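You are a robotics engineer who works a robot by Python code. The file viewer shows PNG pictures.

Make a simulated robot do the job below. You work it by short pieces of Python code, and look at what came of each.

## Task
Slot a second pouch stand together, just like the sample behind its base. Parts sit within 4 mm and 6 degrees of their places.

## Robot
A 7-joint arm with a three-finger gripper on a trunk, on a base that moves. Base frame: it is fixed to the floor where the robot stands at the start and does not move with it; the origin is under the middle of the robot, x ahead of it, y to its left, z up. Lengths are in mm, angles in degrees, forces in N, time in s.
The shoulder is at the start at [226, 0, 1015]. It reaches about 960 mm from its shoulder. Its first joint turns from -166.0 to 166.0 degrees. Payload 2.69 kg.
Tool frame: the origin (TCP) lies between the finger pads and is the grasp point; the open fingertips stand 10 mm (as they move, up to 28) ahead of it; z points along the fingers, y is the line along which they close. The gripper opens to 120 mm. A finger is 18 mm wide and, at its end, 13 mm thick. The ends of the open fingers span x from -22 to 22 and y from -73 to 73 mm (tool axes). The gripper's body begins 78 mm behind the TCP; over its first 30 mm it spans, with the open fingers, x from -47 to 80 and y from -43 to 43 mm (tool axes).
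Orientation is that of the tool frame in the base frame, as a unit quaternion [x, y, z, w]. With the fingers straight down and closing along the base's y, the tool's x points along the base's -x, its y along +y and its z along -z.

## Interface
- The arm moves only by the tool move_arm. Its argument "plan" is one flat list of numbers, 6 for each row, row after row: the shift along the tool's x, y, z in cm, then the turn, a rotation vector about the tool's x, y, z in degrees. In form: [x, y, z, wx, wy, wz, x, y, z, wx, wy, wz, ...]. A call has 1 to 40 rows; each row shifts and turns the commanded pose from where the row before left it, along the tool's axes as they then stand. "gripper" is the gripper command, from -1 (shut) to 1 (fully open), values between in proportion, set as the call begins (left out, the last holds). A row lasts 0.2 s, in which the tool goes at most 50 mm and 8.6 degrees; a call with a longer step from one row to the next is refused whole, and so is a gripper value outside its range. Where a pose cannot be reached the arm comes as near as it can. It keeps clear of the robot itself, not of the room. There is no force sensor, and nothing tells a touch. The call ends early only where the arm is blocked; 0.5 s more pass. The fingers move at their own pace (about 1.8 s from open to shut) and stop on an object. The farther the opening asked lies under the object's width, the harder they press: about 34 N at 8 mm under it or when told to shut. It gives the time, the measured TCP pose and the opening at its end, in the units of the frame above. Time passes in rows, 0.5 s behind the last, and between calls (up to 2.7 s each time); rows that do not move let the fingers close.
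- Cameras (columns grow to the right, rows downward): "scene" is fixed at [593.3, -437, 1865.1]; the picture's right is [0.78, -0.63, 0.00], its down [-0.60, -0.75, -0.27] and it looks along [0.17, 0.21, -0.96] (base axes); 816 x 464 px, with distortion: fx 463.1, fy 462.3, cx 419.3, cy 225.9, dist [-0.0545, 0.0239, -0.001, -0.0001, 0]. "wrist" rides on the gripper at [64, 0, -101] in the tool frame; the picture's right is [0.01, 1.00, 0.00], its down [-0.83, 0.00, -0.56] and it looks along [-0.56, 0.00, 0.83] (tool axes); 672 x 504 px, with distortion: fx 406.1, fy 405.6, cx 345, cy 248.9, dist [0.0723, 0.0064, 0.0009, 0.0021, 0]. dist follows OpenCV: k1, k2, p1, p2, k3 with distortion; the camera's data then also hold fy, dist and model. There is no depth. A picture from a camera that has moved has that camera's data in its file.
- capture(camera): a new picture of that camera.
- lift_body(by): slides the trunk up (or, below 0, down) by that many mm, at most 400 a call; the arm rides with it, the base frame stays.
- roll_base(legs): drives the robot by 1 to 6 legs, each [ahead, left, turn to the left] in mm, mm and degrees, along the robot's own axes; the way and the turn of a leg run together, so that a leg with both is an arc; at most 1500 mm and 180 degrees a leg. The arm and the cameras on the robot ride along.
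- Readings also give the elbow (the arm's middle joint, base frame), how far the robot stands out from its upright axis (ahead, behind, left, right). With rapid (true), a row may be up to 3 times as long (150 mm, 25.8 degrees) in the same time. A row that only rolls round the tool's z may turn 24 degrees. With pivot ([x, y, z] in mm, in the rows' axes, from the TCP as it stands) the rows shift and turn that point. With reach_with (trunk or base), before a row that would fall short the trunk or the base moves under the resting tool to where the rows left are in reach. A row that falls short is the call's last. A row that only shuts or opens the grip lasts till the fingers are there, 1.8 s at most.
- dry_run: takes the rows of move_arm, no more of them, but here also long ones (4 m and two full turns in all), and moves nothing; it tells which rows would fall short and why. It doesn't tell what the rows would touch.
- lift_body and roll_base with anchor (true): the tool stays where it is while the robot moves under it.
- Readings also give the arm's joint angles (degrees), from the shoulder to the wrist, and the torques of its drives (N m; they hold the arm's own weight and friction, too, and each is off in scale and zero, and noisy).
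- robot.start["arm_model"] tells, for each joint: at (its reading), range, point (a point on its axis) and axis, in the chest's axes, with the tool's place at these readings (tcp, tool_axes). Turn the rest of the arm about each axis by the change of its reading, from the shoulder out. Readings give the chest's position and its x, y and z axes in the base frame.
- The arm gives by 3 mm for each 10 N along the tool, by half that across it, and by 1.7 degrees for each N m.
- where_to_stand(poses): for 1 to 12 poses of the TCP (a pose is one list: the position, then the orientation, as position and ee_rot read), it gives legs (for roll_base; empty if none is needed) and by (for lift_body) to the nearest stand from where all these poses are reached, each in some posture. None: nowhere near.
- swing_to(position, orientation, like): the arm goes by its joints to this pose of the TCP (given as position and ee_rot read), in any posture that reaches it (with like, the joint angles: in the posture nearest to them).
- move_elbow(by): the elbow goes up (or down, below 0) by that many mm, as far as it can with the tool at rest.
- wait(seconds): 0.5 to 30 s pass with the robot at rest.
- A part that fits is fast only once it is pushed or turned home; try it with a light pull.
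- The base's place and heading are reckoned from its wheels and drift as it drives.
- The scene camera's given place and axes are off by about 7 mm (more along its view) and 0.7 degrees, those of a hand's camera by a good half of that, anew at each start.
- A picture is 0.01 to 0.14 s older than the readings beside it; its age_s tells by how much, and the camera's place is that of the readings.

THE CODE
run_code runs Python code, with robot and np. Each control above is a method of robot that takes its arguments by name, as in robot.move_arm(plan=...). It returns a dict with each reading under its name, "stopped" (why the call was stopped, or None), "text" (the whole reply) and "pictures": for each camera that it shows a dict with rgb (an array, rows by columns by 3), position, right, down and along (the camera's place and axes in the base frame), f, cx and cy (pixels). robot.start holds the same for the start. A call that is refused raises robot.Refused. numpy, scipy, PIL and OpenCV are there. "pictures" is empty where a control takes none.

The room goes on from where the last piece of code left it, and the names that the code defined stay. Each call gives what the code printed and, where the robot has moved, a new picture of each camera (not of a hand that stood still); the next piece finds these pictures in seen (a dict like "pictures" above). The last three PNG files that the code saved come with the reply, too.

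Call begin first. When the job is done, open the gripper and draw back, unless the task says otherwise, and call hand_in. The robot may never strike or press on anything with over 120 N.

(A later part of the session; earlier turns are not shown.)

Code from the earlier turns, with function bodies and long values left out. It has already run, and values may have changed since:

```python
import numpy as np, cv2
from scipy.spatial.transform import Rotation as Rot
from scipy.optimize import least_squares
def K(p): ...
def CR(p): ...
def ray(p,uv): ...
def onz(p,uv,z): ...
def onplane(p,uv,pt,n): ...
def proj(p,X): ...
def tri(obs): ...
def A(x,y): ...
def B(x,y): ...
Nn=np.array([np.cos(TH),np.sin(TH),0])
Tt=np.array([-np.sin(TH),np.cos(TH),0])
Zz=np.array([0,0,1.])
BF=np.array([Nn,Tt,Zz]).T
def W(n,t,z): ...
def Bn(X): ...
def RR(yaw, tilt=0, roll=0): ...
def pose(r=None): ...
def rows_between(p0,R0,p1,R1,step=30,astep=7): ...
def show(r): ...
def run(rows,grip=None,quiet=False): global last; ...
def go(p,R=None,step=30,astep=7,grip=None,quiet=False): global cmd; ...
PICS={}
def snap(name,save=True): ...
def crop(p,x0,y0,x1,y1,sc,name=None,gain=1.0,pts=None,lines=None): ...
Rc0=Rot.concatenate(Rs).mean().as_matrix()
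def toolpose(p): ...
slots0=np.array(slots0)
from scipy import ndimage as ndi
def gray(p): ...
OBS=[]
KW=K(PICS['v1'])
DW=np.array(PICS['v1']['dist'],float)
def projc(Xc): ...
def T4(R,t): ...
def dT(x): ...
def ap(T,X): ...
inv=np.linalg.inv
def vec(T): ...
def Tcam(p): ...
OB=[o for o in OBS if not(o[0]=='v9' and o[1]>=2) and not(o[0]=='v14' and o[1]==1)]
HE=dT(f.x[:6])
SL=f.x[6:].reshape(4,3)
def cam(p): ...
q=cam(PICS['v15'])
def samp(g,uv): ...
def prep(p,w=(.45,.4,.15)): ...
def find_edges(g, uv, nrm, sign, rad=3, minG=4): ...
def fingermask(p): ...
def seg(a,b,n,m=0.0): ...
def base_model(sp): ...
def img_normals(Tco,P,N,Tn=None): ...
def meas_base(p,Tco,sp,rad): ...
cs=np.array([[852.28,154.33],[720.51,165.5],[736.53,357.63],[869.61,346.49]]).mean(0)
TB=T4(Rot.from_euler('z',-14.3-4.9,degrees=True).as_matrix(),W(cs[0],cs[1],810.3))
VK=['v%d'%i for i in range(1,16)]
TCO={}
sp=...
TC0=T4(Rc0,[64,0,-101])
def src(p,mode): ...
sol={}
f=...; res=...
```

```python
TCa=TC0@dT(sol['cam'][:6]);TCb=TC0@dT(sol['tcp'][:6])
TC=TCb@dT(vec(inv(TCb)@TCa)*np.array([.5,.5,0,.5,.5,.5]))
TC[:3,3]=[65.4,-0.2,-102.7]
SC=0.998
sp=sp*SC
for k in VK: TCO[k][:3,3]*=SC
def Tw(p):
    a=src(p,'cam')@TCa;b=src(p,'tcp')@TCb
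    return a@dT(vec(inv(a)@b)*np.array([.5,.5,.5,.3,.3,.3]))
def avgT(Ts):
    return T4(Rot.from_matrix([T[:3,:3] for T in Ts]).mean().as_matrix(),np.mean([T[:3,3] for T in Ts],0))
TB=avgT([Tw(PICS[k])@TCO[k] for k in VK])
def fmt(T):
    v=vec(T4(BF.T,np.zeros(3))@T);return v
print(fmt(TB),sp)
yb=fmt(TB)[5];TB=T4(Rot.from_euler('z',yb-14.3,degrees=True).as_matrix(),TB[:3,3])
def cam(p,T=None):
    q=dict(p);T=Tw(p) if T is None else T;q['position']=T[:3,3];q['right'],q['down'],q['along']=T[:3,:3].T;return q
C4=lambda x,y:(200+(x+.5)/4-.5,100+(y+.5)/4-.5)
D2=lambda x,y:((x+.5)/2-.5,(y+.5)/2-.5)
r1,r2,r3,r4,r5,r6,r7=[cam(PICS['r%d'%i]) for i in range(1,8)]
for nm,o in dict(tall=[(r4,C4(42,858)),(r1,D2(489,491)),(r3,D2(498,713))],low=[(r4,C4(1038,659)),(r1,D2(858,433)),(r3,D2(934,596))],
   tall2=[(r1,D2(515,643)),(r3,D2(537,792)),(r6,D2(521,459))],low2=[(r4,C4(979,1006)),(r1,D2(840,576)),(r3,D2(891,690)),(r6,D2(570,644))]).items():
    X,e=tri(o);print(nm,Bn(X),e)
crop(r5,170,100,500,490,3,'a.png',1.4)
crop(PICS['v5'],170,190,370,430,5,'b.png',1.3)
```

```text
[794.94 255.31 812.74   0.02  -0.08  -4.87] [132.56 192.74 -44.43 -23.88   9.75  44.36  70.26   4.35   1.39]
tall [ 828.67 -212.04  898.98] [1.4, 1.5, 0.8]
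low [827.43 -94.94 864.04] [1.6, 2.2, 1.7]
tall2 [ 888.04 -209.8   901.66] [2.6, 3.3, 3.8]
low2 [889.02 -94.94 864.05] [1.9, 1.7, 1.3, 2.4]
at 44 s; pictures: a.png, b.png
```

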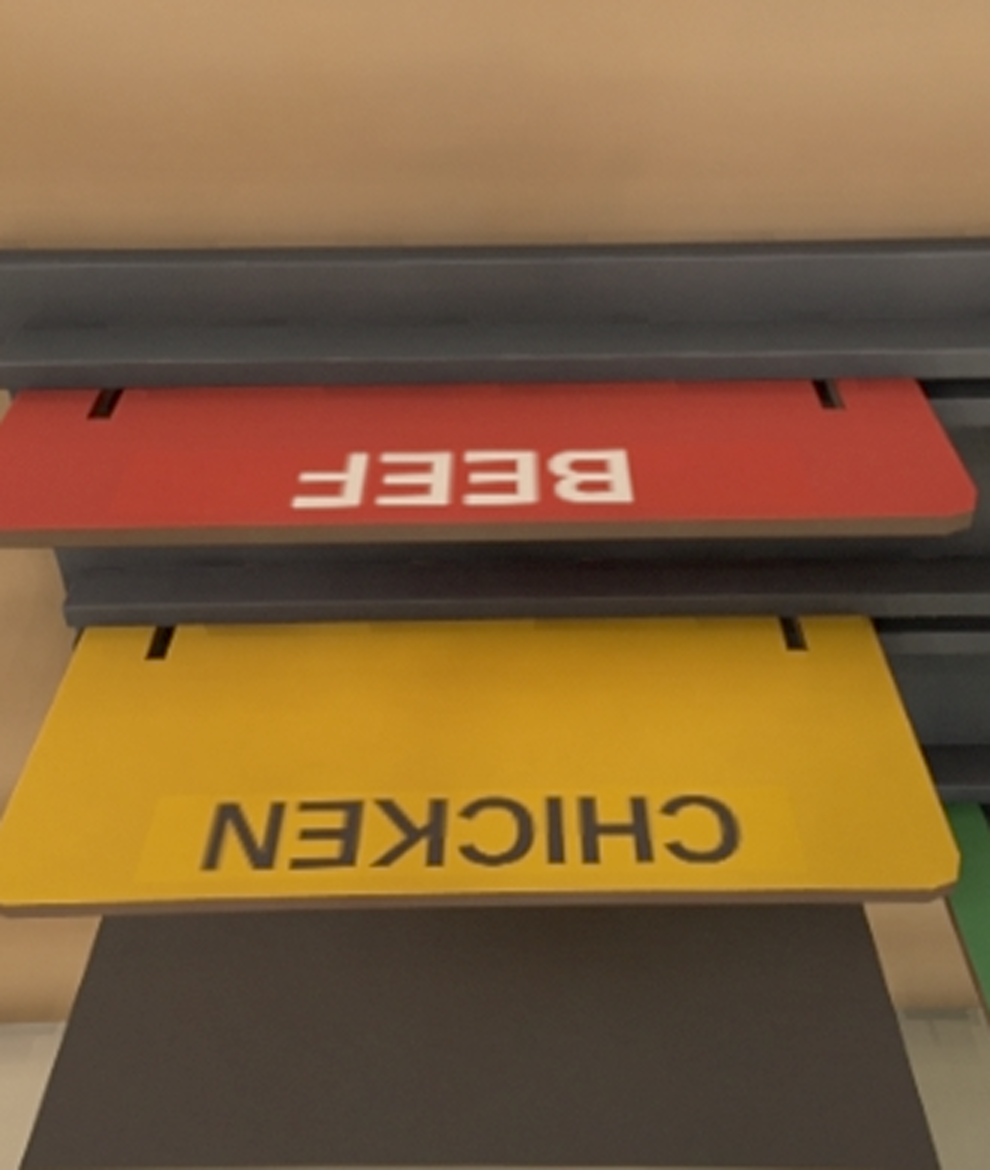

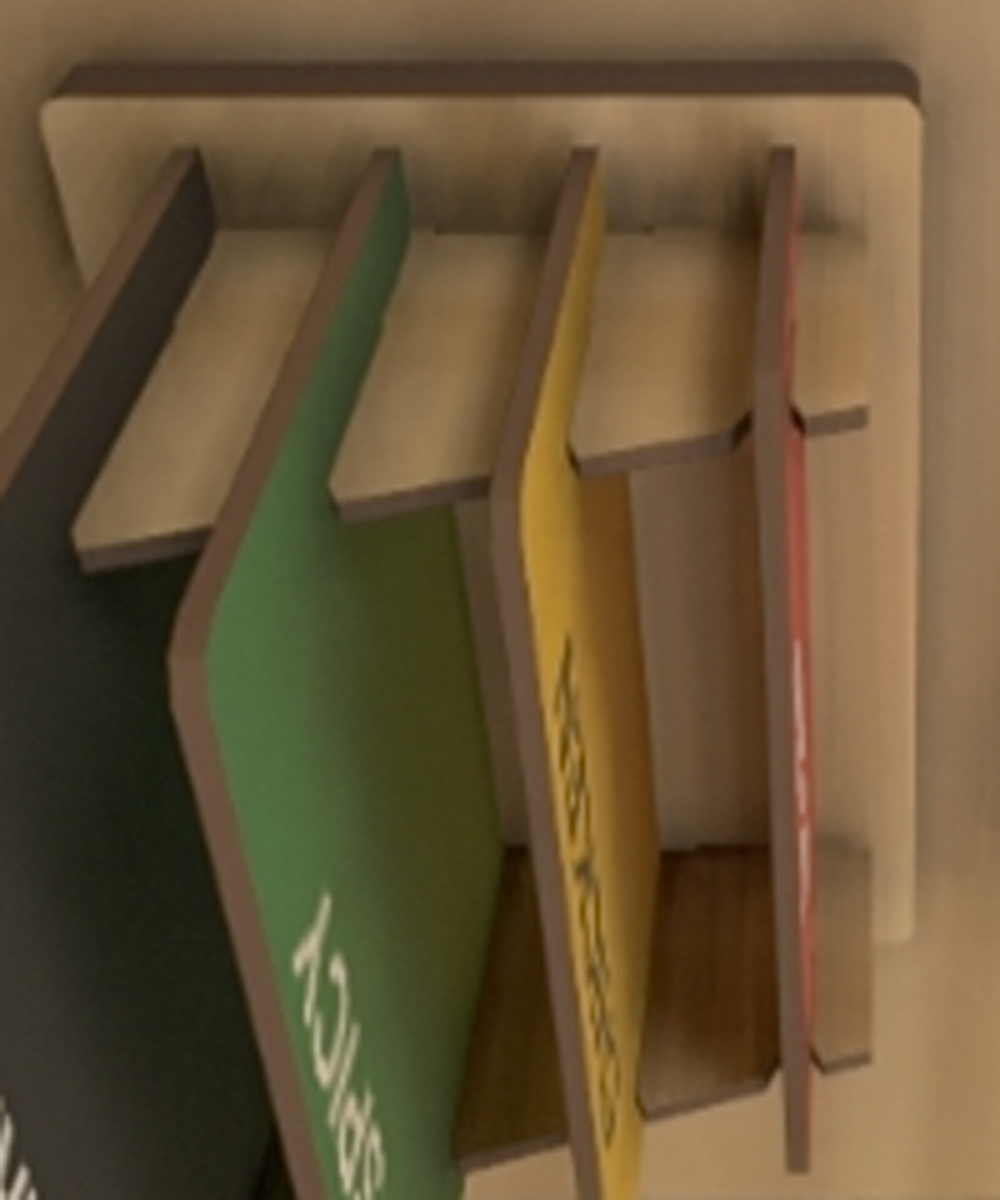

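```python
pl=[(187,495),(42,858),(115,843),(160,803),(233,580),(265,580),(199,803),(210,826),(395,786),(432,750),(451,577),(484,577),(469,750),(483,772),(655,733),(681,697),(671,575),(703,575),(716,697),(735,720),(895,686),(916,651),(892,573),(923,573),(951,651),(970,673),(1038,659),(972,489),(205,495),(545,495),(880,492)]
for x,y in pl: print((x,y),Bn(onplane(r4,C4(x,y),W(828,0,0),Nn)))
# sample
def Tbase(p,T0,rads=(5,3,2),prior=(0.2,0.5),sp_=None):
    sp_=sp if sp_ is None else sp_
    T=T0;P=base_model(sp_)[0]
    for rad in rads:
        e,n,ok=meas_base(p,T,sp_,rad)
        f=least_squares(lambda x:np.r_[np.sum((projc(ap(dT(x)@T,P))-e)*n,1)[ok],x[:3]*prior[0],x[3:]*prior[1]],np.zeros(6),loss='cauchy',f_scale=0.4)
        T=dT(f.x)@T
    return T,int(ok.sum()),float(np.median(np.abs(f.fun)))
v5=cam(PICS['v5'],TB@inv(TCO['v5']));v1=cam(PICS['v1'],TB@inv(TCO['v1']));v4=cam(PICS['v4'],TB@inv(TCO['v4']))
C5=lambda x,y:(170+(x+.5)/5-.5,190+(y+.5)/5-.5)
for nm,xy in dict(front=(922,230),front2=(916,850),back=(60,200),near=(500,97),railfront=(866,233),railfront2=(871,850),redf=(795,148),redb=(771,148),yf=(599,148),yb=(574,148),gf=(401,148),gb=(376,148),kf=(198,148),kb=(175,148),s1=(436,232),s2=(653,230)).items():
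    print(nm,Bn(onz(v5,C5(*xy),812.7)))
```

```text
(187, 495) [ 828.   -211.6   820.12]
(42, 858) [ 828.   -211.35  899.25]
(115, 843) [ 828.   -204.06  896.92]
(160, 803) [ 828.   -200.58  890.26]
(233, 580) [ 828.   -200.62  843.54]
(265, 580) [ 828.   -196.23  843.53]
(199, 803) [ 828.   -196.17  890.29]
(210, 826) [ 828.   -194.18  894.2 ]
(395, 786) [ 828.   -174.18  887.37]
(432, 750) [ 828.   -170.4   880.77]
(451, 577) [ 828.   -170.62  842.7 ]
(484, 577) [ 828.   -166.04  842.69]
(469, 750) [ 828.   -165.99  880.77]
(483, 772) [ 828.   -164.12  884.85]
(655, 733) [ 828.   -143.68  877.47]
(681, 697) [ 828.   -140.15  870.25]
(671, 575) [ 828.   -140.05  842.11]
(703, 575) [ 828.  -135.6  842.1]
(716, 697) [ 828.   -135.79  870.23]
(735, 720) [ 828.   -133.81  874.88]
(895, 686) [ 828.   -113.2   867.83]
(916, 651) [ 828.   -109.26  860.24]
(892, 573) [ 828.   -109.33  841.52]
(923, 573) [ 828.   -105.04  841.51]
(951, 651) [ 828.   -104.76  860.21]
(970, 673) [ 828.   -103.29  865.02]
(1038, 659) [828.   -94.04 861.93]
(972, 489) [828.   -93.57 818.  ]
(205, 495) [ 828.   -208.92  820.1 ]
(545, 495) [ 828.   -157.95  819.87]
(880, 492) [ 828.  -107.5  818.9]
front [894.71 191.29 812.7 ]
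front2 [893.44 333.29 812.7 ]
back [1027.4   186.62  812.7 ]
near [958.43 168.15 812.7 ]
railfront [903.48 191.89 812.7 ]
railfront2 [902.19 333.35 812.7 ]
redf [914.36 176.65 812.7 ]
redb [918.02 176.67 812.7 ]
yf [944.25 176.82 812.7 ]
yb [948.05 176.85 812.7 ]
gf [974.3  177.02 812.7 ]
gb [978.08 177.05 812.7 ]
kf [1004.85  177.26  812.7 ]
kb [1008.29  177.29  812.7 ]
s1 [970.74 192.07 812.7 ]
s2 [936.84 191.51 812.7 ]
at 44 s; pictures: none, as the robot has not moved
```

```python
class Mod:
    def __init__(s): s.P=[];s.N=[];s.T=[];s.S=[];s.L=[];s.I=[]
    def add(s,a,b,n,nv,sg,m=1.5,tag=0):
        a=np.array(a,float);b=np.array(b,float)
        s.P.append(seg(a,b,n,m));s.N.append(np.tile(np.array(nv,float),(n,1)));s.T.append(np.tile((b-a)/np.linalg.norm(b-a),(n,1)));s.S.append(np.full(n,sg));s.L.append((a,b));s.I.append(np.full(n,tag));return s
    def done(s):
        s.P,s.N,s.T=map(np.vstack,(s.P,s.N,s.T));s.S=np.concatenate(s.S);s.I=np.concatenate(s.I);return s
# rail local: u along (tall +), v lateral, w up from slot bottoms
def rail_face(rp,side,wlow=-12):
    L2,pit,sw,h0,k,th=rp;v=side*th/2;m=Mod();h=lambda u:h0+k*u
    m.add((L2,v,wlow),(L2,v,h(L2)),14,(1,0,0),-1);m.add((-L2,v,wlow),(-L2,v,h(-L2)),8,(-1,0,0),-1)
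    cs=np.array([-1.5,-.5,.5,1.5])*pit
    for c in cs:
        for s_ in(1,-1): m.add((c+s_*sw/2,v,0),(c+s_*sw/2,v,h(c)-6),6,(-s_,0,0),-1,2.5)
        m.add((c-sw/2,v,0),(c+sw/2,v,0),2,(0,0,1),-1,1.8)
    for a,b,n in[(-L2,cs[0]-4.5,2),(cs[0]+4.5,cs[1]-6,6),(cs[1]+4.5,cs[2]-6,6),(cs[2]+4.5,cs[3]-6,6),(cs[3]+6,L2,2)]:
        m.add((a,v,h(a)),(b,v,h(b)),n,(0,0,1),-1)
    return m.done()
def pan_face(pp,H,side=-1,wlow=-6):
    # panel local: u thickness (front = -u), v along, w up from slot tops
    W2,vs,sw,th=pp;u=side*th/2;m=Mod()
    for s_ in(1,-1):
        m.add((u,s_*W2,wlow),(u,s_*W2,H-8),12,(0,s_,0),-1)
        for s2 in(1,-1): m.add((u,s_*vs+s2*sw/2,wlow),(u,s_*vs+s2*sw/2,0),3,(0,-s2,0),-1,1.5)
        m.add((u,s_*vs-sw/2,0),(u,s_*vs+sw/2,0),2,(0,0,-1),-1,1.8)
    m.add((u,-W2+8,H),(u,W2-8,H),30,(0,0,1),-1)
    return m.done()
def chan(p,w):
    key=('g',)+tuple(w)
    if key not in p: p[key]=prep(p,w)
    return p[key]
def meas(p,Tco,m,rad,w=(.45,.4,.15),minG=4,mask=None):
    uv,n=img_normals(Tco,m.P,m.N,m.T)
    e,ok,b=find_edges(chan(p,w),uv,n,m.S,rad,minG)
    ok&=ap(Tco,m.P)[:,2]>20
    if mask is not None:
        ui=np.clip(np.nan_to_num(uv).round().astype(int),0,[671,503]);ok&=~mask[ui[:,1],ui[:,0]]
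    return e,n,ok
OPEN=np.zeros((504,672),np.uint8)
cv2.fillPoly(OPEN,[np.array([(0,285),(85,205),(148,195),(165,255),(70,372),(48,370),(105,485),(672,485),(672,504),(0,504)]),np.array([(672,190),(600,152),(558,155),(540,220),(520,287),(600,410),(620,420),(600,490),(672,490)])],1)
OPEN=OPEN>0
def overlay(p,items,box=None,sc=2,name=None,gain=1.2):
    lines=[]
    for Tco,m in items:
        for a,b in m.L:
            X=ap(Tco,seg(a,b,6))
            if (X[:,2]>10).all():
                uv=projc(X)
                if np.abs(uv).max()<3000: lines.append(uv)
    box=box or (0,0,672,504)
    return crop(p,*box,sc,name,gain,lines=lines)
def TW(n,t,z,yaw): return T4(Rot.from_euler('z',yaw-14.3,degrees=True).as_matrix(),W(n,t,z))
for nm,o in dict(redL=[(r1,D2(333,389)),(r2,D2(851,389))],redR=[(r2,D2(469,391)),(r5,(170+100/3,100+417/3))]).items():
    X,e=tri(o);print(nm,Bn(X),e)
for nm,n_,pts in[('red',828,[(469,391),(851,389),(398,430),(917,428),(660,437)]),('yel',889,[(493,528),(834,526),(411,622),(909,621),(660,630)]),('blk',950,[(397,878),(922,877),(660,889)])]:
    print(nm,[Bn(onplane(r2,D2(*q),W(n_,0,0),Nn)) for q in pts])
print('grn',[Bn(onplane(r1,D2(*q),W(950,0,0),Nn)) for q in [(838,636),(443,795),(922,795),(680,806)]])
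```

```text
redL [ 828.02 -281.8   833.49] [0.1, 0.1]
redR [ 829.56 -421.15  834.36] [0.1, 0.1]
red [array([ 828.  , -420.32,  837.38]), array([ 828.  , -281.84,  833.75]), array([ 828.  , -437.02,  866.43]), array([ 828.  , -264.65,  862.87]), array([ 828.  , -350.55,  869.75])]
yel [array([ 889.  , -419.52,  837.6 ]), array([ 889.  , -281.64,  834.97]), array([ 889.  , -436.45,  892.65]), array([ 889. , -264.1,  891. ]), array([ 889.  , -350.55,  896.53])]
blk [array([ 950.  , -435.51,  947.41]), array([ 950.  , -263.81,  946.65]), array([ 950.  , -349.67,  951.85])]
grn [array([950.  , -85.42, 833.85]), array([ 950.  , -241.7 ,  915.53]), array([950.  , -68.18, 915.5 ]), array([ 950.  , -155.86,  920.81])]
at 44 s; pictures: none, as the robot has not moved
```

```python
OBJ={'A':TW(829.8,-153.0,842.3,-89.5),'B':TW(890.6,-152.5,842.3,-89.5),
     'red':TW(830.8,-351.3,834,0.5),'yel':TW(891.6,-350.8,834,0.5),'blk':TW(952.4,-350,834,0.5),'grn':TW(950.8,-155,834,0.5)}
rp=np.array([58.6,30.25,4.4,38.3,0.305,3.7]);pp=np.array([86.3,69.8,4.4,3.7]);HH=dict(red=34,yel=60,grn=87,blk=115.)
CW=dict(A=(.45,.4,.15),B=(.45,.4,.15),red=(1,-.7,0),yel=(.5,.5,-.8),grn=(-.8,1,0),blk=(-.45,-.4,-.15))
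VIS=dict(r1=['A','B','red','yel','grn'],r2=['red','yel','blk','grn','A'],r3=['A','B','grn','yel','red'],r4=['A','B'],r5=['red','yel'],r6=['B','grn','yel'],r7=['yel','blk'])
def model(o,rp,pp,HH):
    return rail_face(rp,-1) if o in 'AB' else pan_face(pp,HH[o])
CAM={k:Tw(PICS[k]) for k in VIS}
ons=list(OBJ);cks=list(VIS);pn=['red','yel','grn','blk']
for rad in(5,4,2.5,2):
    M={}
    for k in cks:
        for o in VIS[k]:
            m=model(o,rp,pp,HH)
            M[k,o]=meas(PICS[k],inv(CAM[k])@OBJ[o],m,rad,CW[o],5,OPEN)
    def unpack(x):
        rp_=rp+np.r_[x[:5],0];pp_=pp+np.r_[x[5:8],0];H_={o:HH[o]+x[8+i] for i,o in enumerate(pn)}
        O={o:OBJ[o]@dT(x[12+6*i:18+6*i]) for i,o in enumerate(ons)}
        C={k:CAM[k]@dT(x[48+6*i:54+6*i]) for i,k in enumerate(cks)}
        return rp_,pp_,H_,O,C
    def res(x):
        rp_,pp_,H_,O,C=unpack(x);out=[];ms={o:model(o,rp_,pp_,H_) for o in ons}
        for (k,o),(e,n,ok) in M.items():
            d=np.sum((projc(ap(inv(C[k])@O[o],ms[o].P[ok]))-e[ok])*n[ok],1)/0.4
            out.append(np.sign(d)*np.sqrt(np.log1p(d*d)))
        for k in cks: out.append(vec(inv(Tw(PICS[k]))@C[k])/np.array([.5,.5,.5,.12,.12,.12]))
        for o in ons:
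            zv=O[o][:3,:3].T@Zz
            out.append(np.degrees(zv[:2])/(np.array([.2,1.]) if o in 'AB' else np.array([1.,.2])))
        out.append([(rp_[1]-30.25)/0.1,(pp_[1]-70.26)/0.1])
        return np.concatenate(out)
    f=least_squares(res,np.zeros(48+6*len(cks)),max_nfev=25)
    rp,pp,HH,OBJ,CAM=unpack(f.x)
print(rp,pp,HH)
for o in ons: print(o,fmt(OBJ[o]),Bn(OBJ[o][:3,2]))
for k in cks: print(k,vec(inv(Tw(PICS[k]))@CAM[k]))
for k,nm in(('r1','a'),('r2','b'),('r6','c')): overlay(PICS[k],[(inv(CAM[k])@OBJ[o],model(o,rp,pp,HH)) for o in ons],name=nm+'.png')
```

```text
[58.34 30.15  4.41 38.11  0.3   3.7 ] [88.19 70.15  4.25  3.7 ] {'red': np.float64(34.39137855371909), 'yel': np.float64(60.47884895083945), 'grn': np.float64(86.1847310283852), 'blk': np.float64(125.59351989390393)}
A [ 828.56 -152.97  844.18    0.02   -0.    -89.24] [-0. -0.  1.]
B [ 890.75 -152.19  844.23   -0.06    0.03  -89.3 ] [0. 0. 1.]
red [ 830.76 -351.52  832.72   -0.05    0.12    0.65] [0. 0. 1.]
yel [ 892.87 -350.72  832.46   -0.04    0.22    0.62] [0. 0. 1.]
blk [ 955.7  -350.01  825.93    0.05   -0.6     0.68] [-0.01 -0.    1.  ]
grn [ 952.96 -153.63  832.42   -0.01    0.23    0.64] [0. 0. 1.]
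r1 [ 0.78 -0.01  0.07  0.1   0.17 -0.1 ]
r2 [ 0.06 -0.32  0.57  0.05  0.05  0.04]
r3 [-0.48  0.    0.15 -0.07  0.12 -0.03]
r4 [ 0.15  0.01 -0.28  0.02  0.01  0.  ]
r5 [ 0.02 -0.23  0.68  0.13  0.08  0.05]
r6 [-0.63  0.35  0.43 -0.03  0.01 -0.01]
r7 [ 0.87 -0.09 -1.78  0.06 -0.08  0.08]
at 44 s; pictures: a.png, b.png, c.png
```

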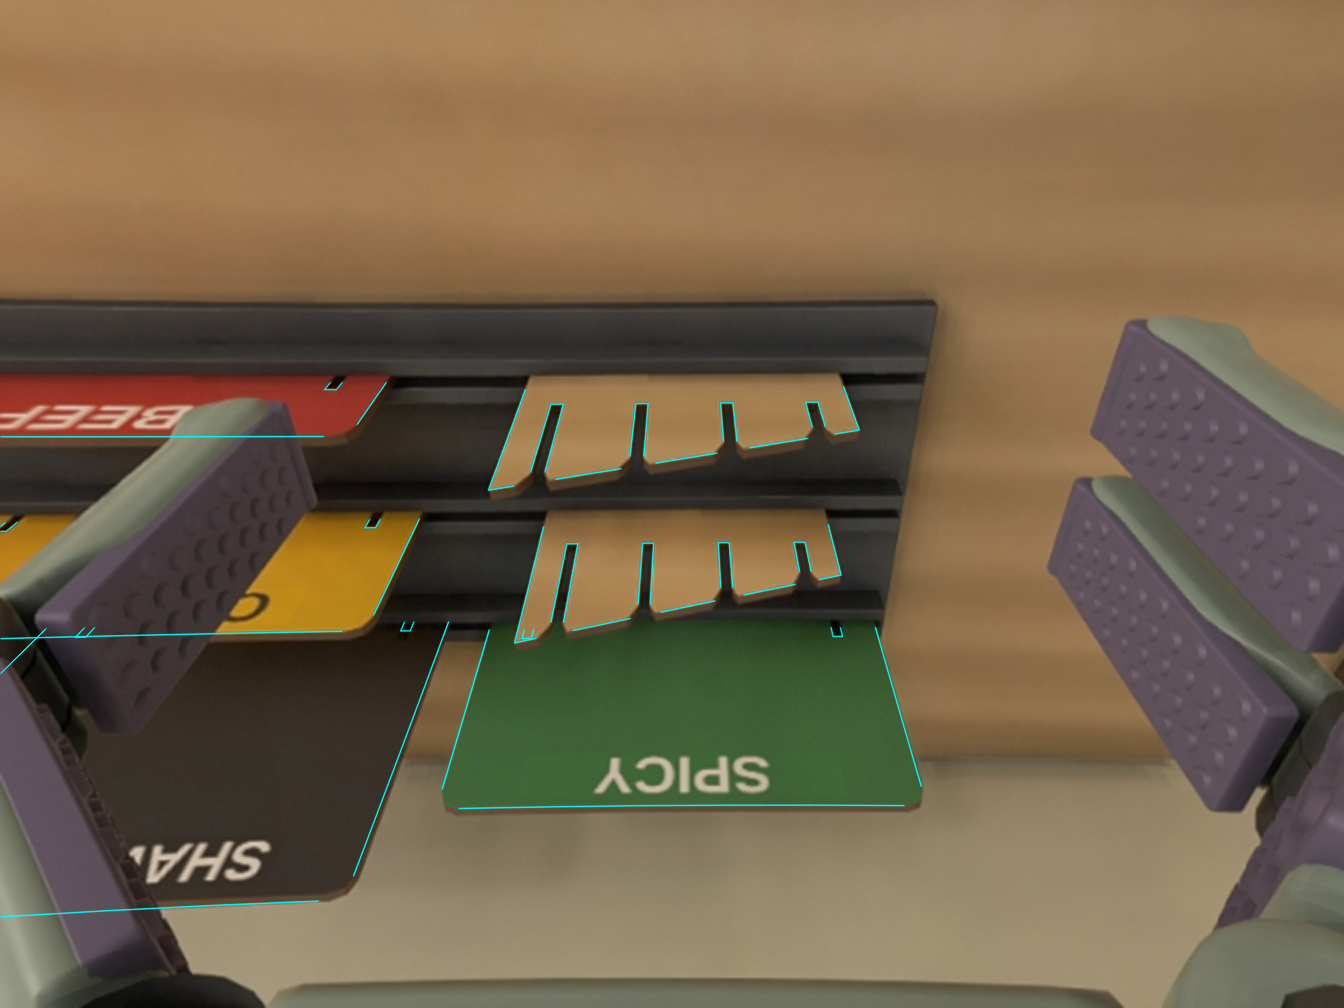

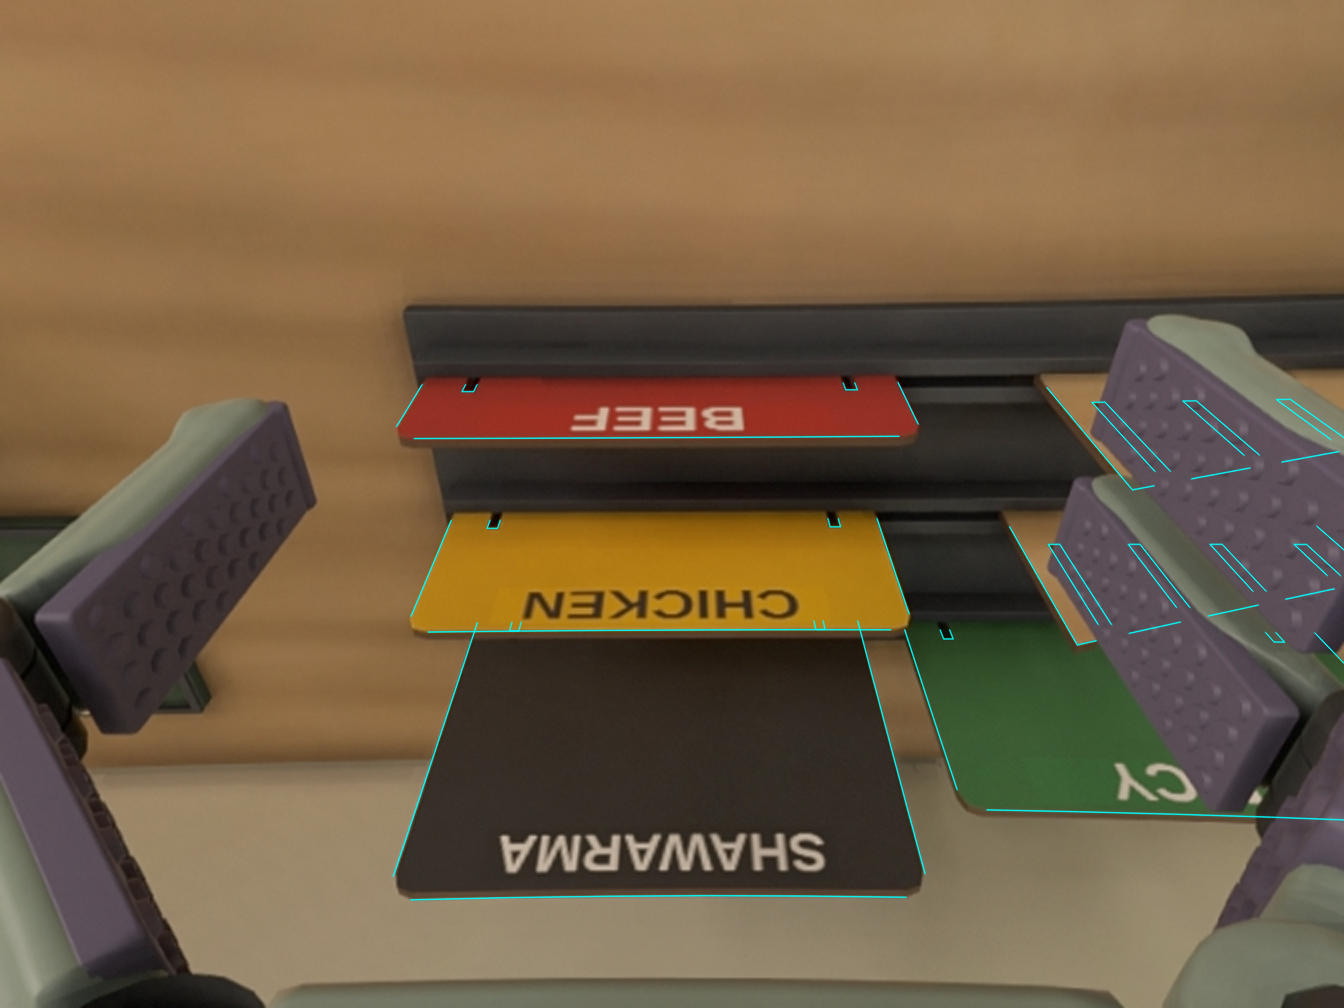

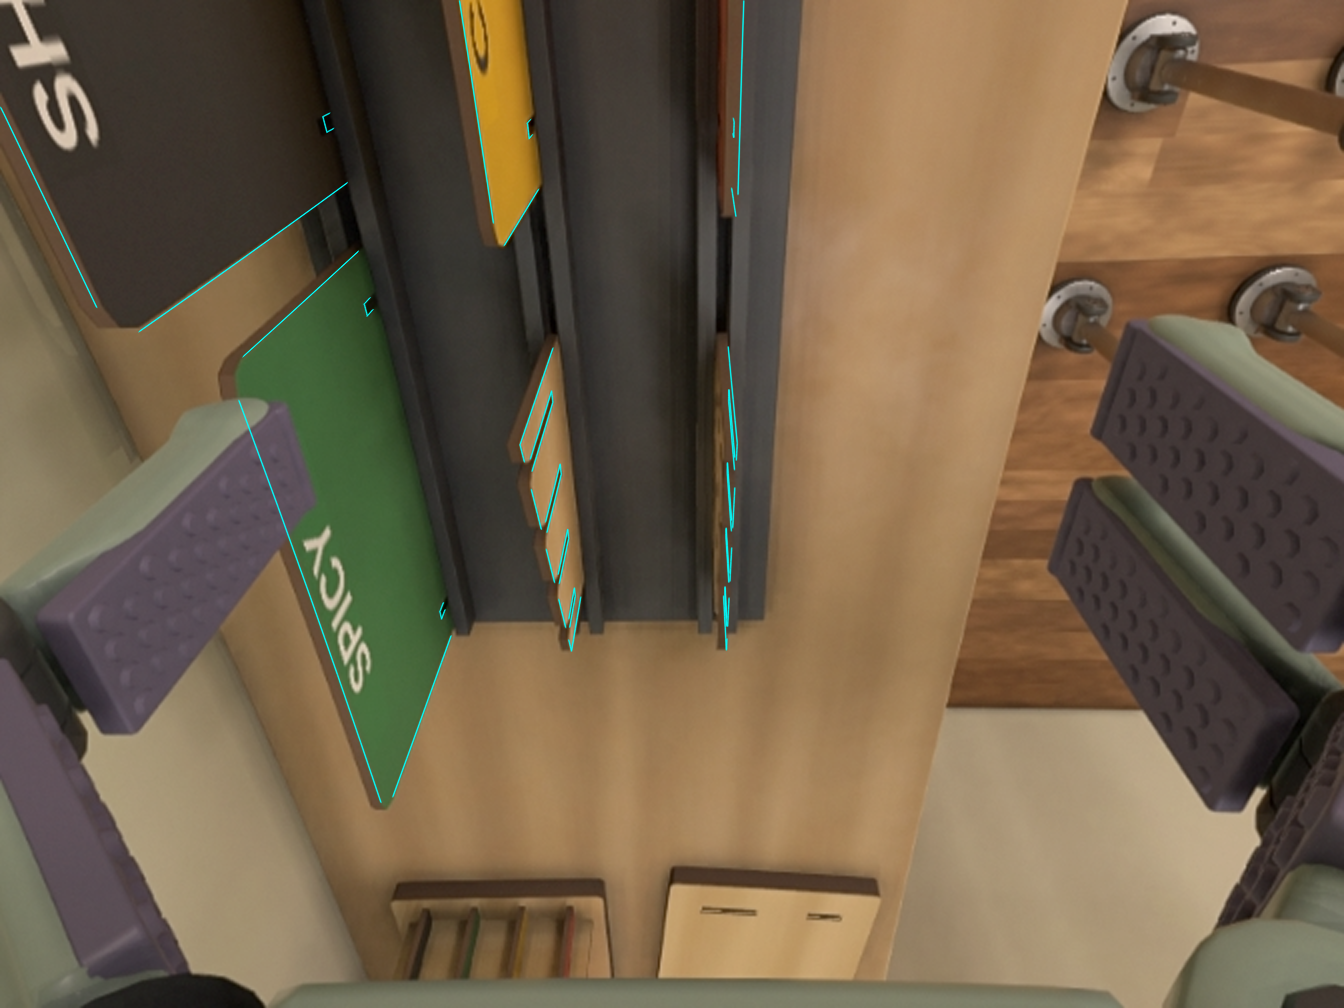

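```python
OBJ['blk']=TW(955.0,-350.0,832.5,0.65);HH['blk']=112.1
print('rail low top',Bn(onplane(v5,C5(868,407),W(0,191.6,0),Tt)))
print('base bottom',Bn(onplane(v5,C5(500,61),W(0,168.15,0),Tt)))
for nm,n_,q in[('red',914.4,(696,545)),('yel',944.4,(696,645)),('grn',974.5,(696,753)),('blk',1004.8,(696,871))]:
    print(nm,Bn(onplane(v1,D2(*q),W(n_,0,0),Nn)))
TS=TW(961,262.5,812.7,0.35)
def samp_items(c,zr,zp):
    Tcw=inv(Tcam(c));it=[]
    for sg in(1,-1): it.append((Tcw@TS@T4(np.eye(3),[0,sg*70.26,zr]),rail_face(rp,-1,-zr)))
    for i,o in enumerate(pn): it.append((Tcw@TS@T4(np.eye(3),[(i-1.5)*30.15,0,zp]),pan_face(pp,HH[o],-1,-zp)))
    return it
overlay(v5,samp_items(v5,23,23),(100,180,380,504),4,'a.png')
overlay(v1,samp_items(v1,23,23),(200,190,500,460),4,'b.png')
```

```text
rail low top [903.03 191.6  858.58]
base bottom [960.22 168.15 800.95]
red [914.4  264.66 869.9 ]
yel [944.4  264.99 896.23]
grn [974.5  265.31 924.13]
blk [1004.8   265.59  953.17]
at 44 s; pictures: a.png, b.png
```

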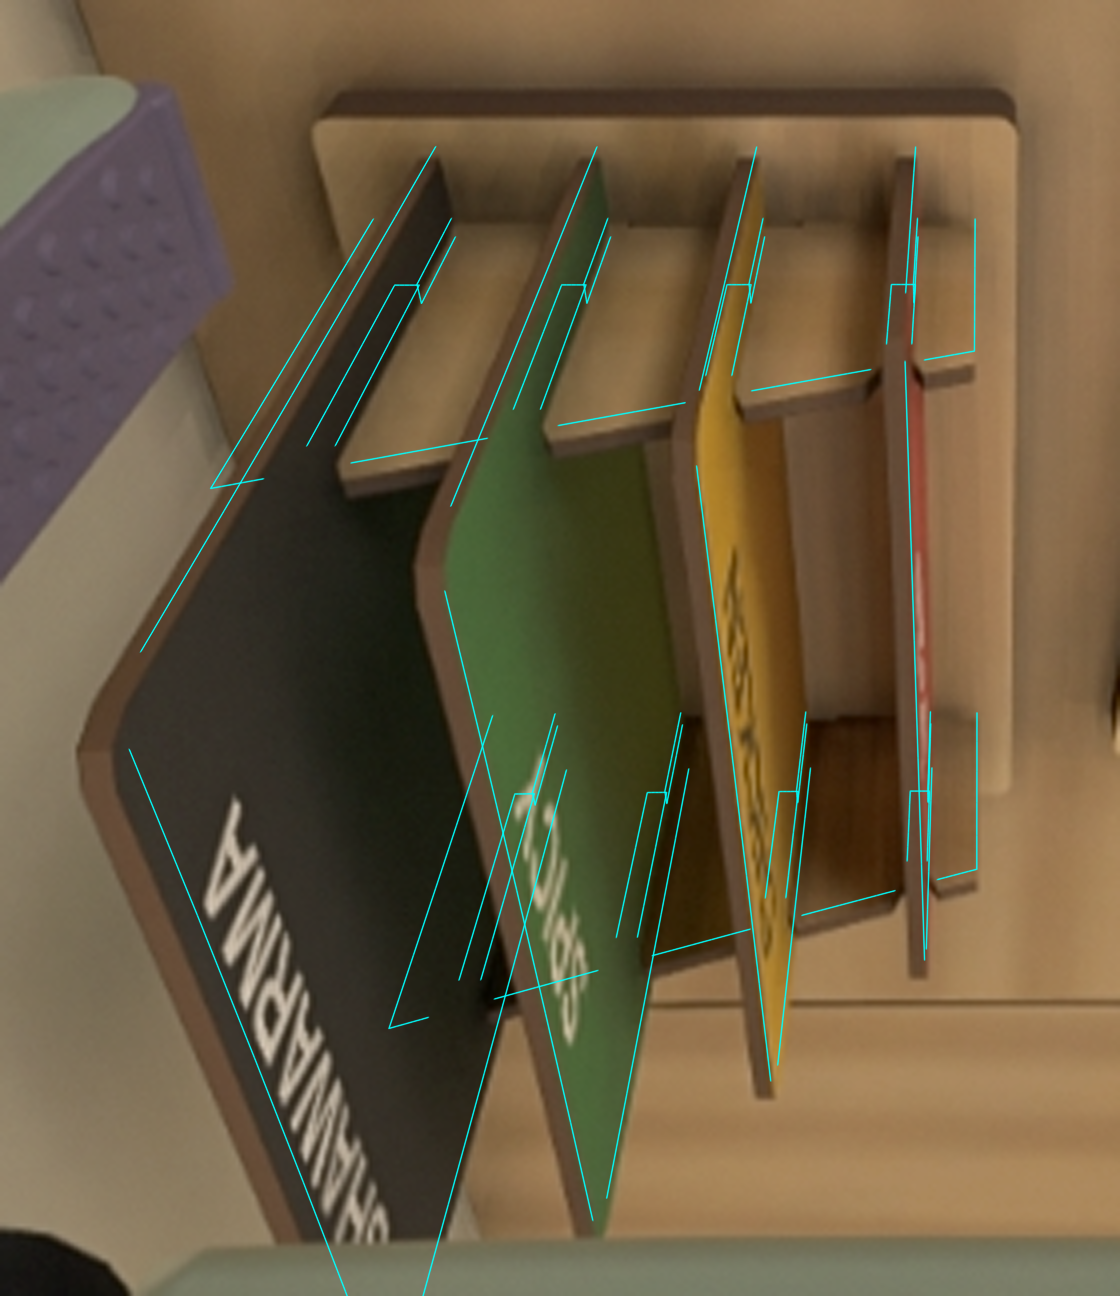

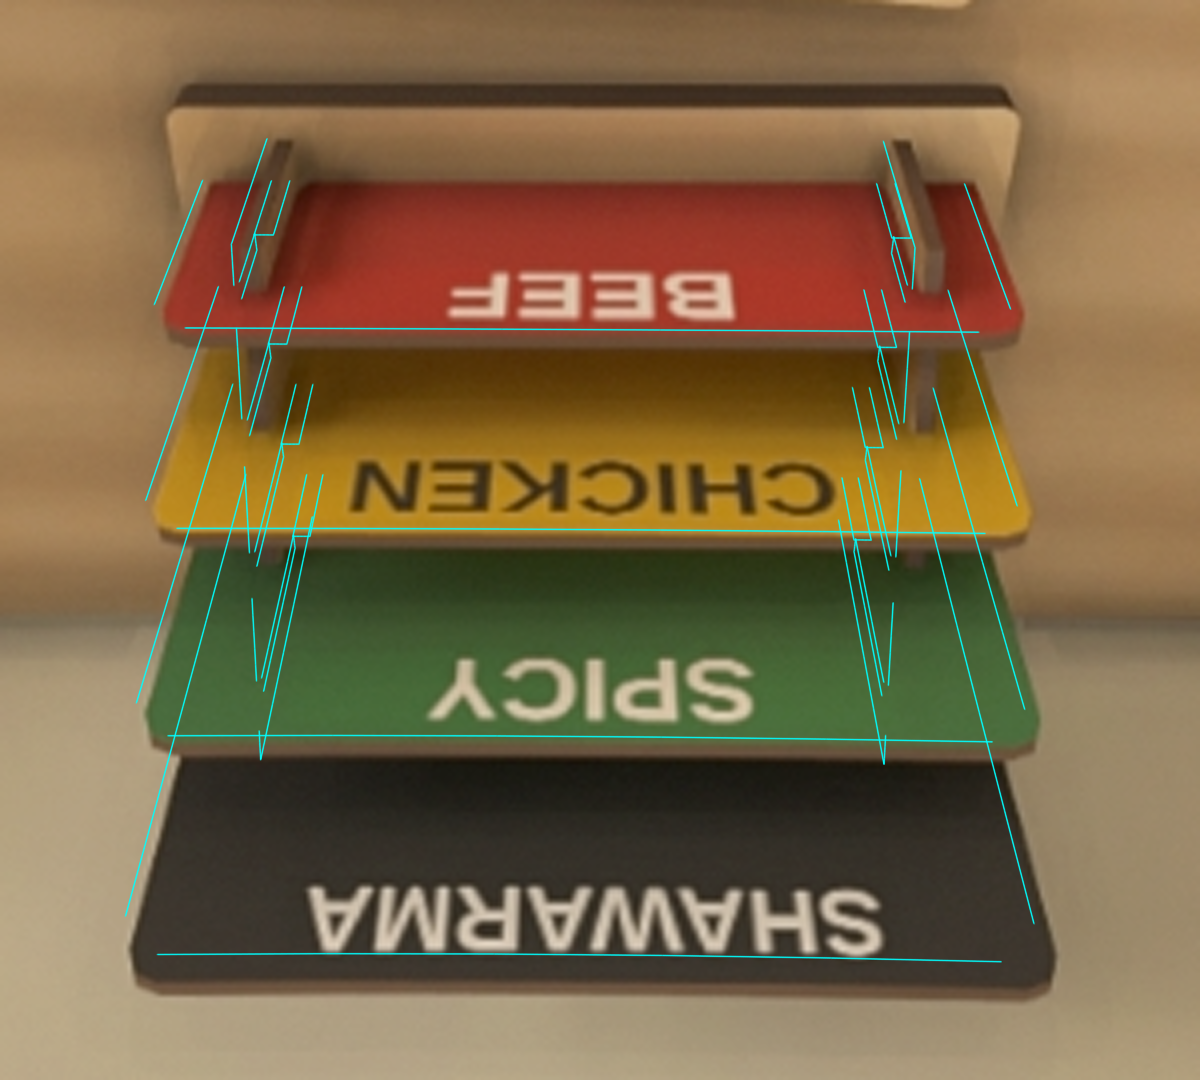

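```python
def occluded(c,P,solids):
    # c camera centre, P pts (same frame); solids: list of (T,kind,H)
    occ=np.zeros(len(P),bool)
    for T,kind,H,low in solids:
        Ti=inv(T);cl=ap(Ti,c[None])[0];Pl=ap(Ti,P);ax=1 if kind=='rail' else 0
        for sd in(-1,1):
            den=Pl[:,ax]-cl[ax];den=np.where(np.abs(den)<1e-9,1e-9,den)
            s_=(sd*1.85-cl[ax])/den;X=cl+s_[:,None]*(Pl-cl)
            dist=(1-s_)*np.linalg.norm(Pl-cl,axis=1)
            if kind=='rail': ins=(np.abs(X[:,0])<rp[0]+1)&(X[:,2]>low)&(X[:,2]<rp[3]+rp[4]*X[:,0]+1)
            else: ins=(np.abs(X[:,1])<pp[0]+1)&(X[:,2]>low)&(X[:,2]<H+1)
            occ|=ins&(s_>0)&(dist>0.5)
    return occ
def Tr(x,y,z): return T4(np.eye(3),[x,y,z])
SV=['v1','v2','v3','v4','v5','v12','v15']
x0=np.array([961,264.3,812.7,0.35,25,24,34.4,60.5,86.2,116,87.5,30.15])
def samp_build(x,k):
    TS=TW(*x[:4]);c=ap(inv(TS),(TB@inv(TCO[k]))[:3,3][None])[0];it=[]
    rp_=rp.copy();rp_[1]=x[11];pp_=pp.copy();pp_[0]=x[10]
    for sg in(1,-1): it.append((TS@Tr(0,sg*70.26,x[4]),rail_face(rp_,1 if c[1]>sg*70.26 else -1,-20),'rail',0,CW['A']))
    for i,o in enumerate(pn): it.append((TS@Tr((i-1.5)*x[11],0,x[5]),pan_face(pp_,x[6+i],-1,-20),'pan',x[6+i],CW[o] if o!='blk' else (-1,0,.7)))
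    m=Mod()
    m.add((-66.28,-88,0),(-66.28,88,0),30,(-1,0,0),-1);m.add((-58,-96.37,0),(58,-96.37,0),20,(0,-1,0),-1)
    it.append((TS,m.done(),'base',0,CW['A']))
    return it
x=x0.copy()
for rad in(5,4,3,2):
    M={}
    for k in SV:
        it=samp_build(x,k);Tcw=TCO[k]@inv(TB);c=inv(Tcw)[:3,3]
        for j,(T,m,kind,H,w) in enumerate(it):
            e,n,ok=meas(PICS[k],Tcw@T,m,rad,w,3,OPEN)
            ok&=~occluded(c,ap(T,m.P),[(a[0],a[2],a[3],-30) for i,a in enumerate(it) if i!=j and a[2]!='base'])
            if kind=='rail': ok&=(np.abs(m.T[:,0])>0.5)&(m.P[:,2]>3)|(np.abs(m.P[:,0])>58)
            if kind=='pan': ok&=(m.P[:,2]>3)|(np.abs(m.P[:,1])>80)
            M[k,j]=(e,n,ok)
    def res(x):
        out=[]
        for k in SV:
            it=samp_build(x,k);Tcw=TCO[k]@inv(TB)
            for j,(T,m,kind,H,w) in enumerate(it):
                e,n,ok=M[k,j];out.append(np.sum((projc(ap(Tcw@T,m.P[ok]))-e[ok])*n[ok],1))
        out.append([(x[5]-x[4])*10,(x[2]-812.7)*10])
        return np.concatenate(out)
    f=least_squares(res,x,loss='cauchy',f_scale=0.4,max_nfev=20);x=f.x
    print(x,np.median(np.abs(f.fun)),len(f.fun))
XS=x
print('tops above base',x[5]+x[6:10])
for k,nm,box in(('v5','a',(100,180,380,504)),('v1','b',(200,190,500,460))):
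    overlay(PICS[k],[(TCO[k]@inv(TB)@a[0],a[1]) for a in samp_build(x,k)],box,4,nm+'.png')
```

```text
[960.62 264.52 812.93   0.48  24.16  24.16  34.26  60.54  86.53 116.55  88.12  29.97] 0.1645439169381371 1268
[960.62 264.52 812.93   0.48  24.14  24.14  34.28  60.55  86.55 116.55  88.12  29.97] 0.16318898568878146 1258
[960.63 264.52 812.93   0.48  24.14  24.14  34.28  60.56  86.56 116.56  88.12  29.97] 0.16106469946849855 1259
[960.63 264.52 812.92   0.48  24.15  24.15  34.27  60.55  86.55 116.55  88.12  29.97] 0.16194996386244073 1262
tops above base [ 58.41  84.7  110.7  140.7 ]
at 44 s; pictures: a.png, b.png
```

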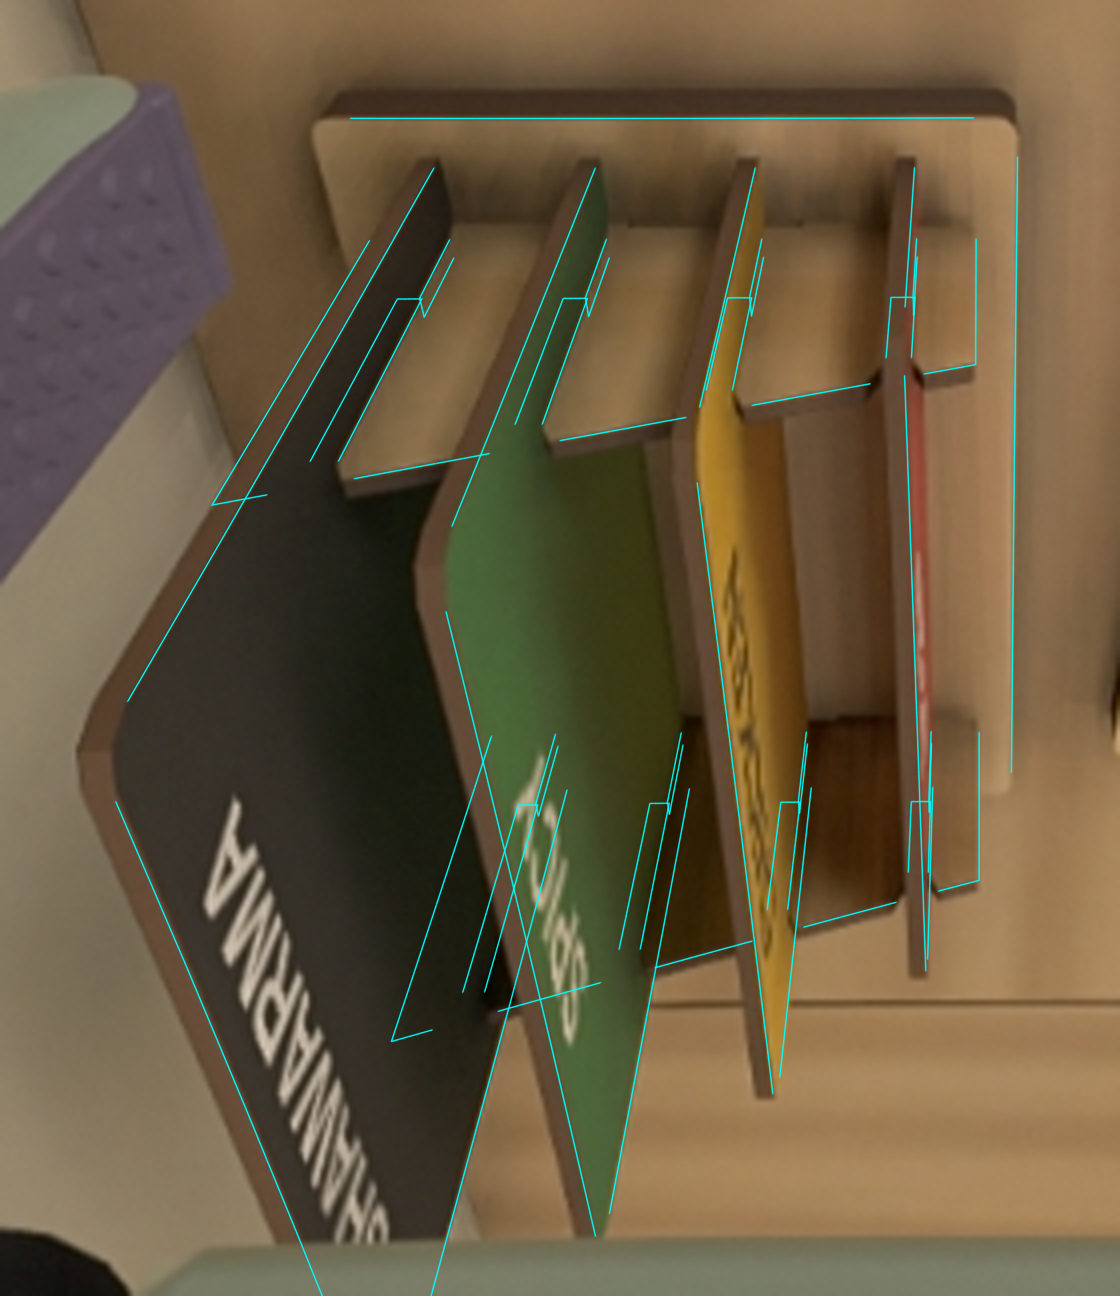

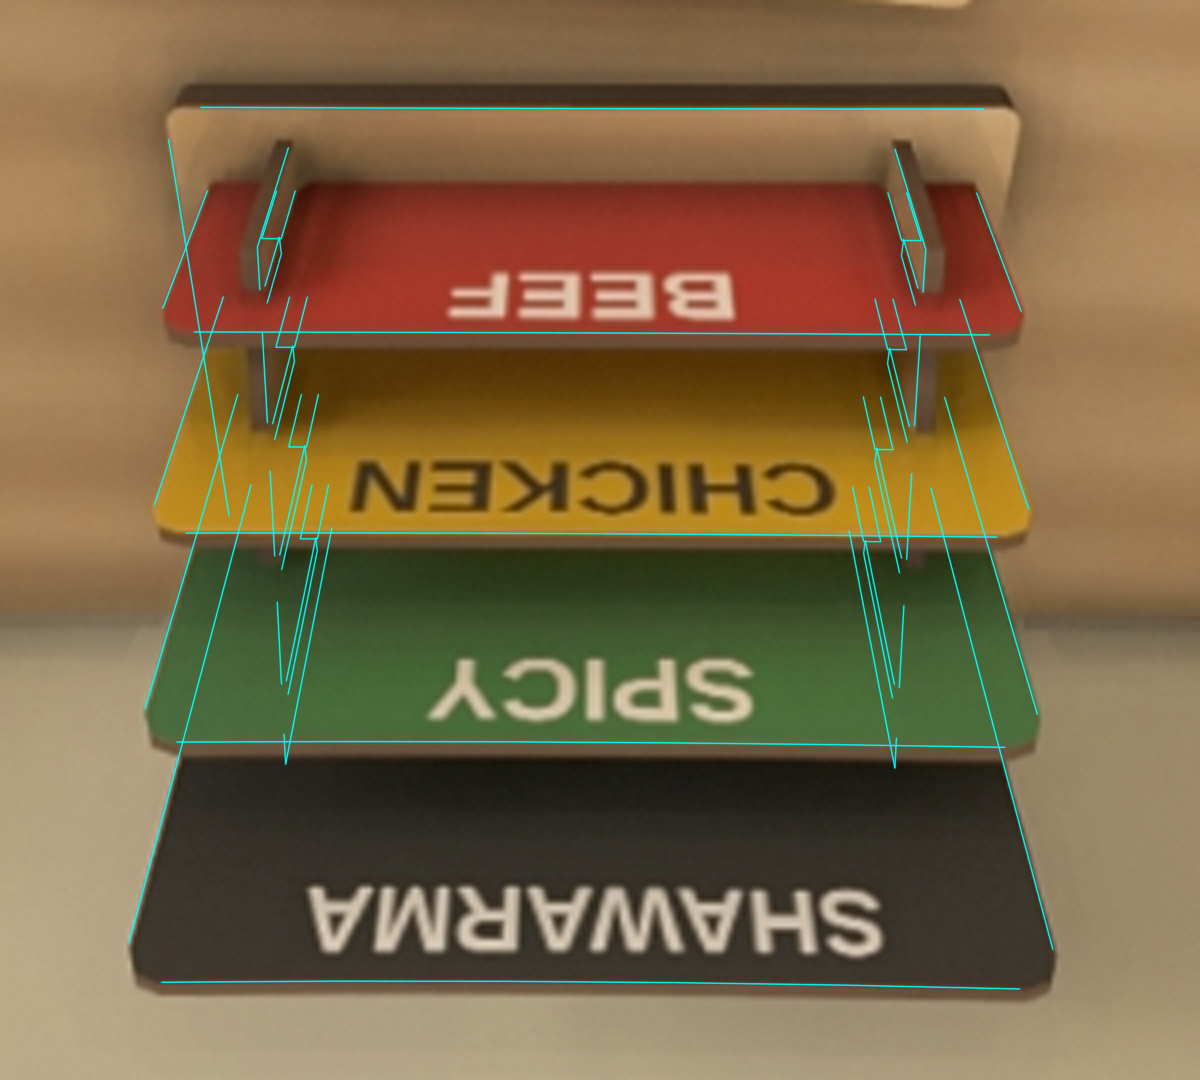

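```python
HH['blk']=116.55;ZR=24.15;PIT=30.05
def grip(g,quiet=False): return run([[0]*6],g,quiet)
def g4(w): return w/60-1
go(W(828,-150,1000),RR(90.7))
go(W(828,-150,950),RR(90.7))
grip(-1);snap('g0')
grip(g4(28));snap('g1')
p=PICS['g1'];print(fmt(Tw(p)@inv(TC)))
```

```text
t=46 ntz [ 827.78 -153.18 1000.6 ] yaw 90.65 rx,ry [-0.04 -0.32] w 119.9 J [-46.3, 111.6, 69.9, 110.5, 62.5, 100.0, 18.9] stop None
t=47 ntz [ 828.82 -151.99  949.9 ] yaw 90.81 rx,ry [-0.04 -0.32] w 119.9 J [-46.5, 108.3, 74.7, 114.6, 67.0, 95.9, 17.7] stop None
t=49 ntz [ 828.7  -151.92  949.9 ] yaw 90.81 rx,ry [ 0.03 -0.41] w 0.0 J [-46.6, 108.3, 74.6, 114.6, 67.0, 95.9, 17.7] stop None
t=50 ntz [ 828.7  -151.92  949.9 ] yaw 90.81 rx,ry [ 0.03 -0.41] w 28.1 J [-46.6, 108.3, 74.6, 114.6, 67.0, 95.9, 17.7] stop None
[ 828.99 -152.71  950.62 -127.94  126.28    0.28]
at 50 s; pictures: scene, wrist, g0.png, g1.png
```

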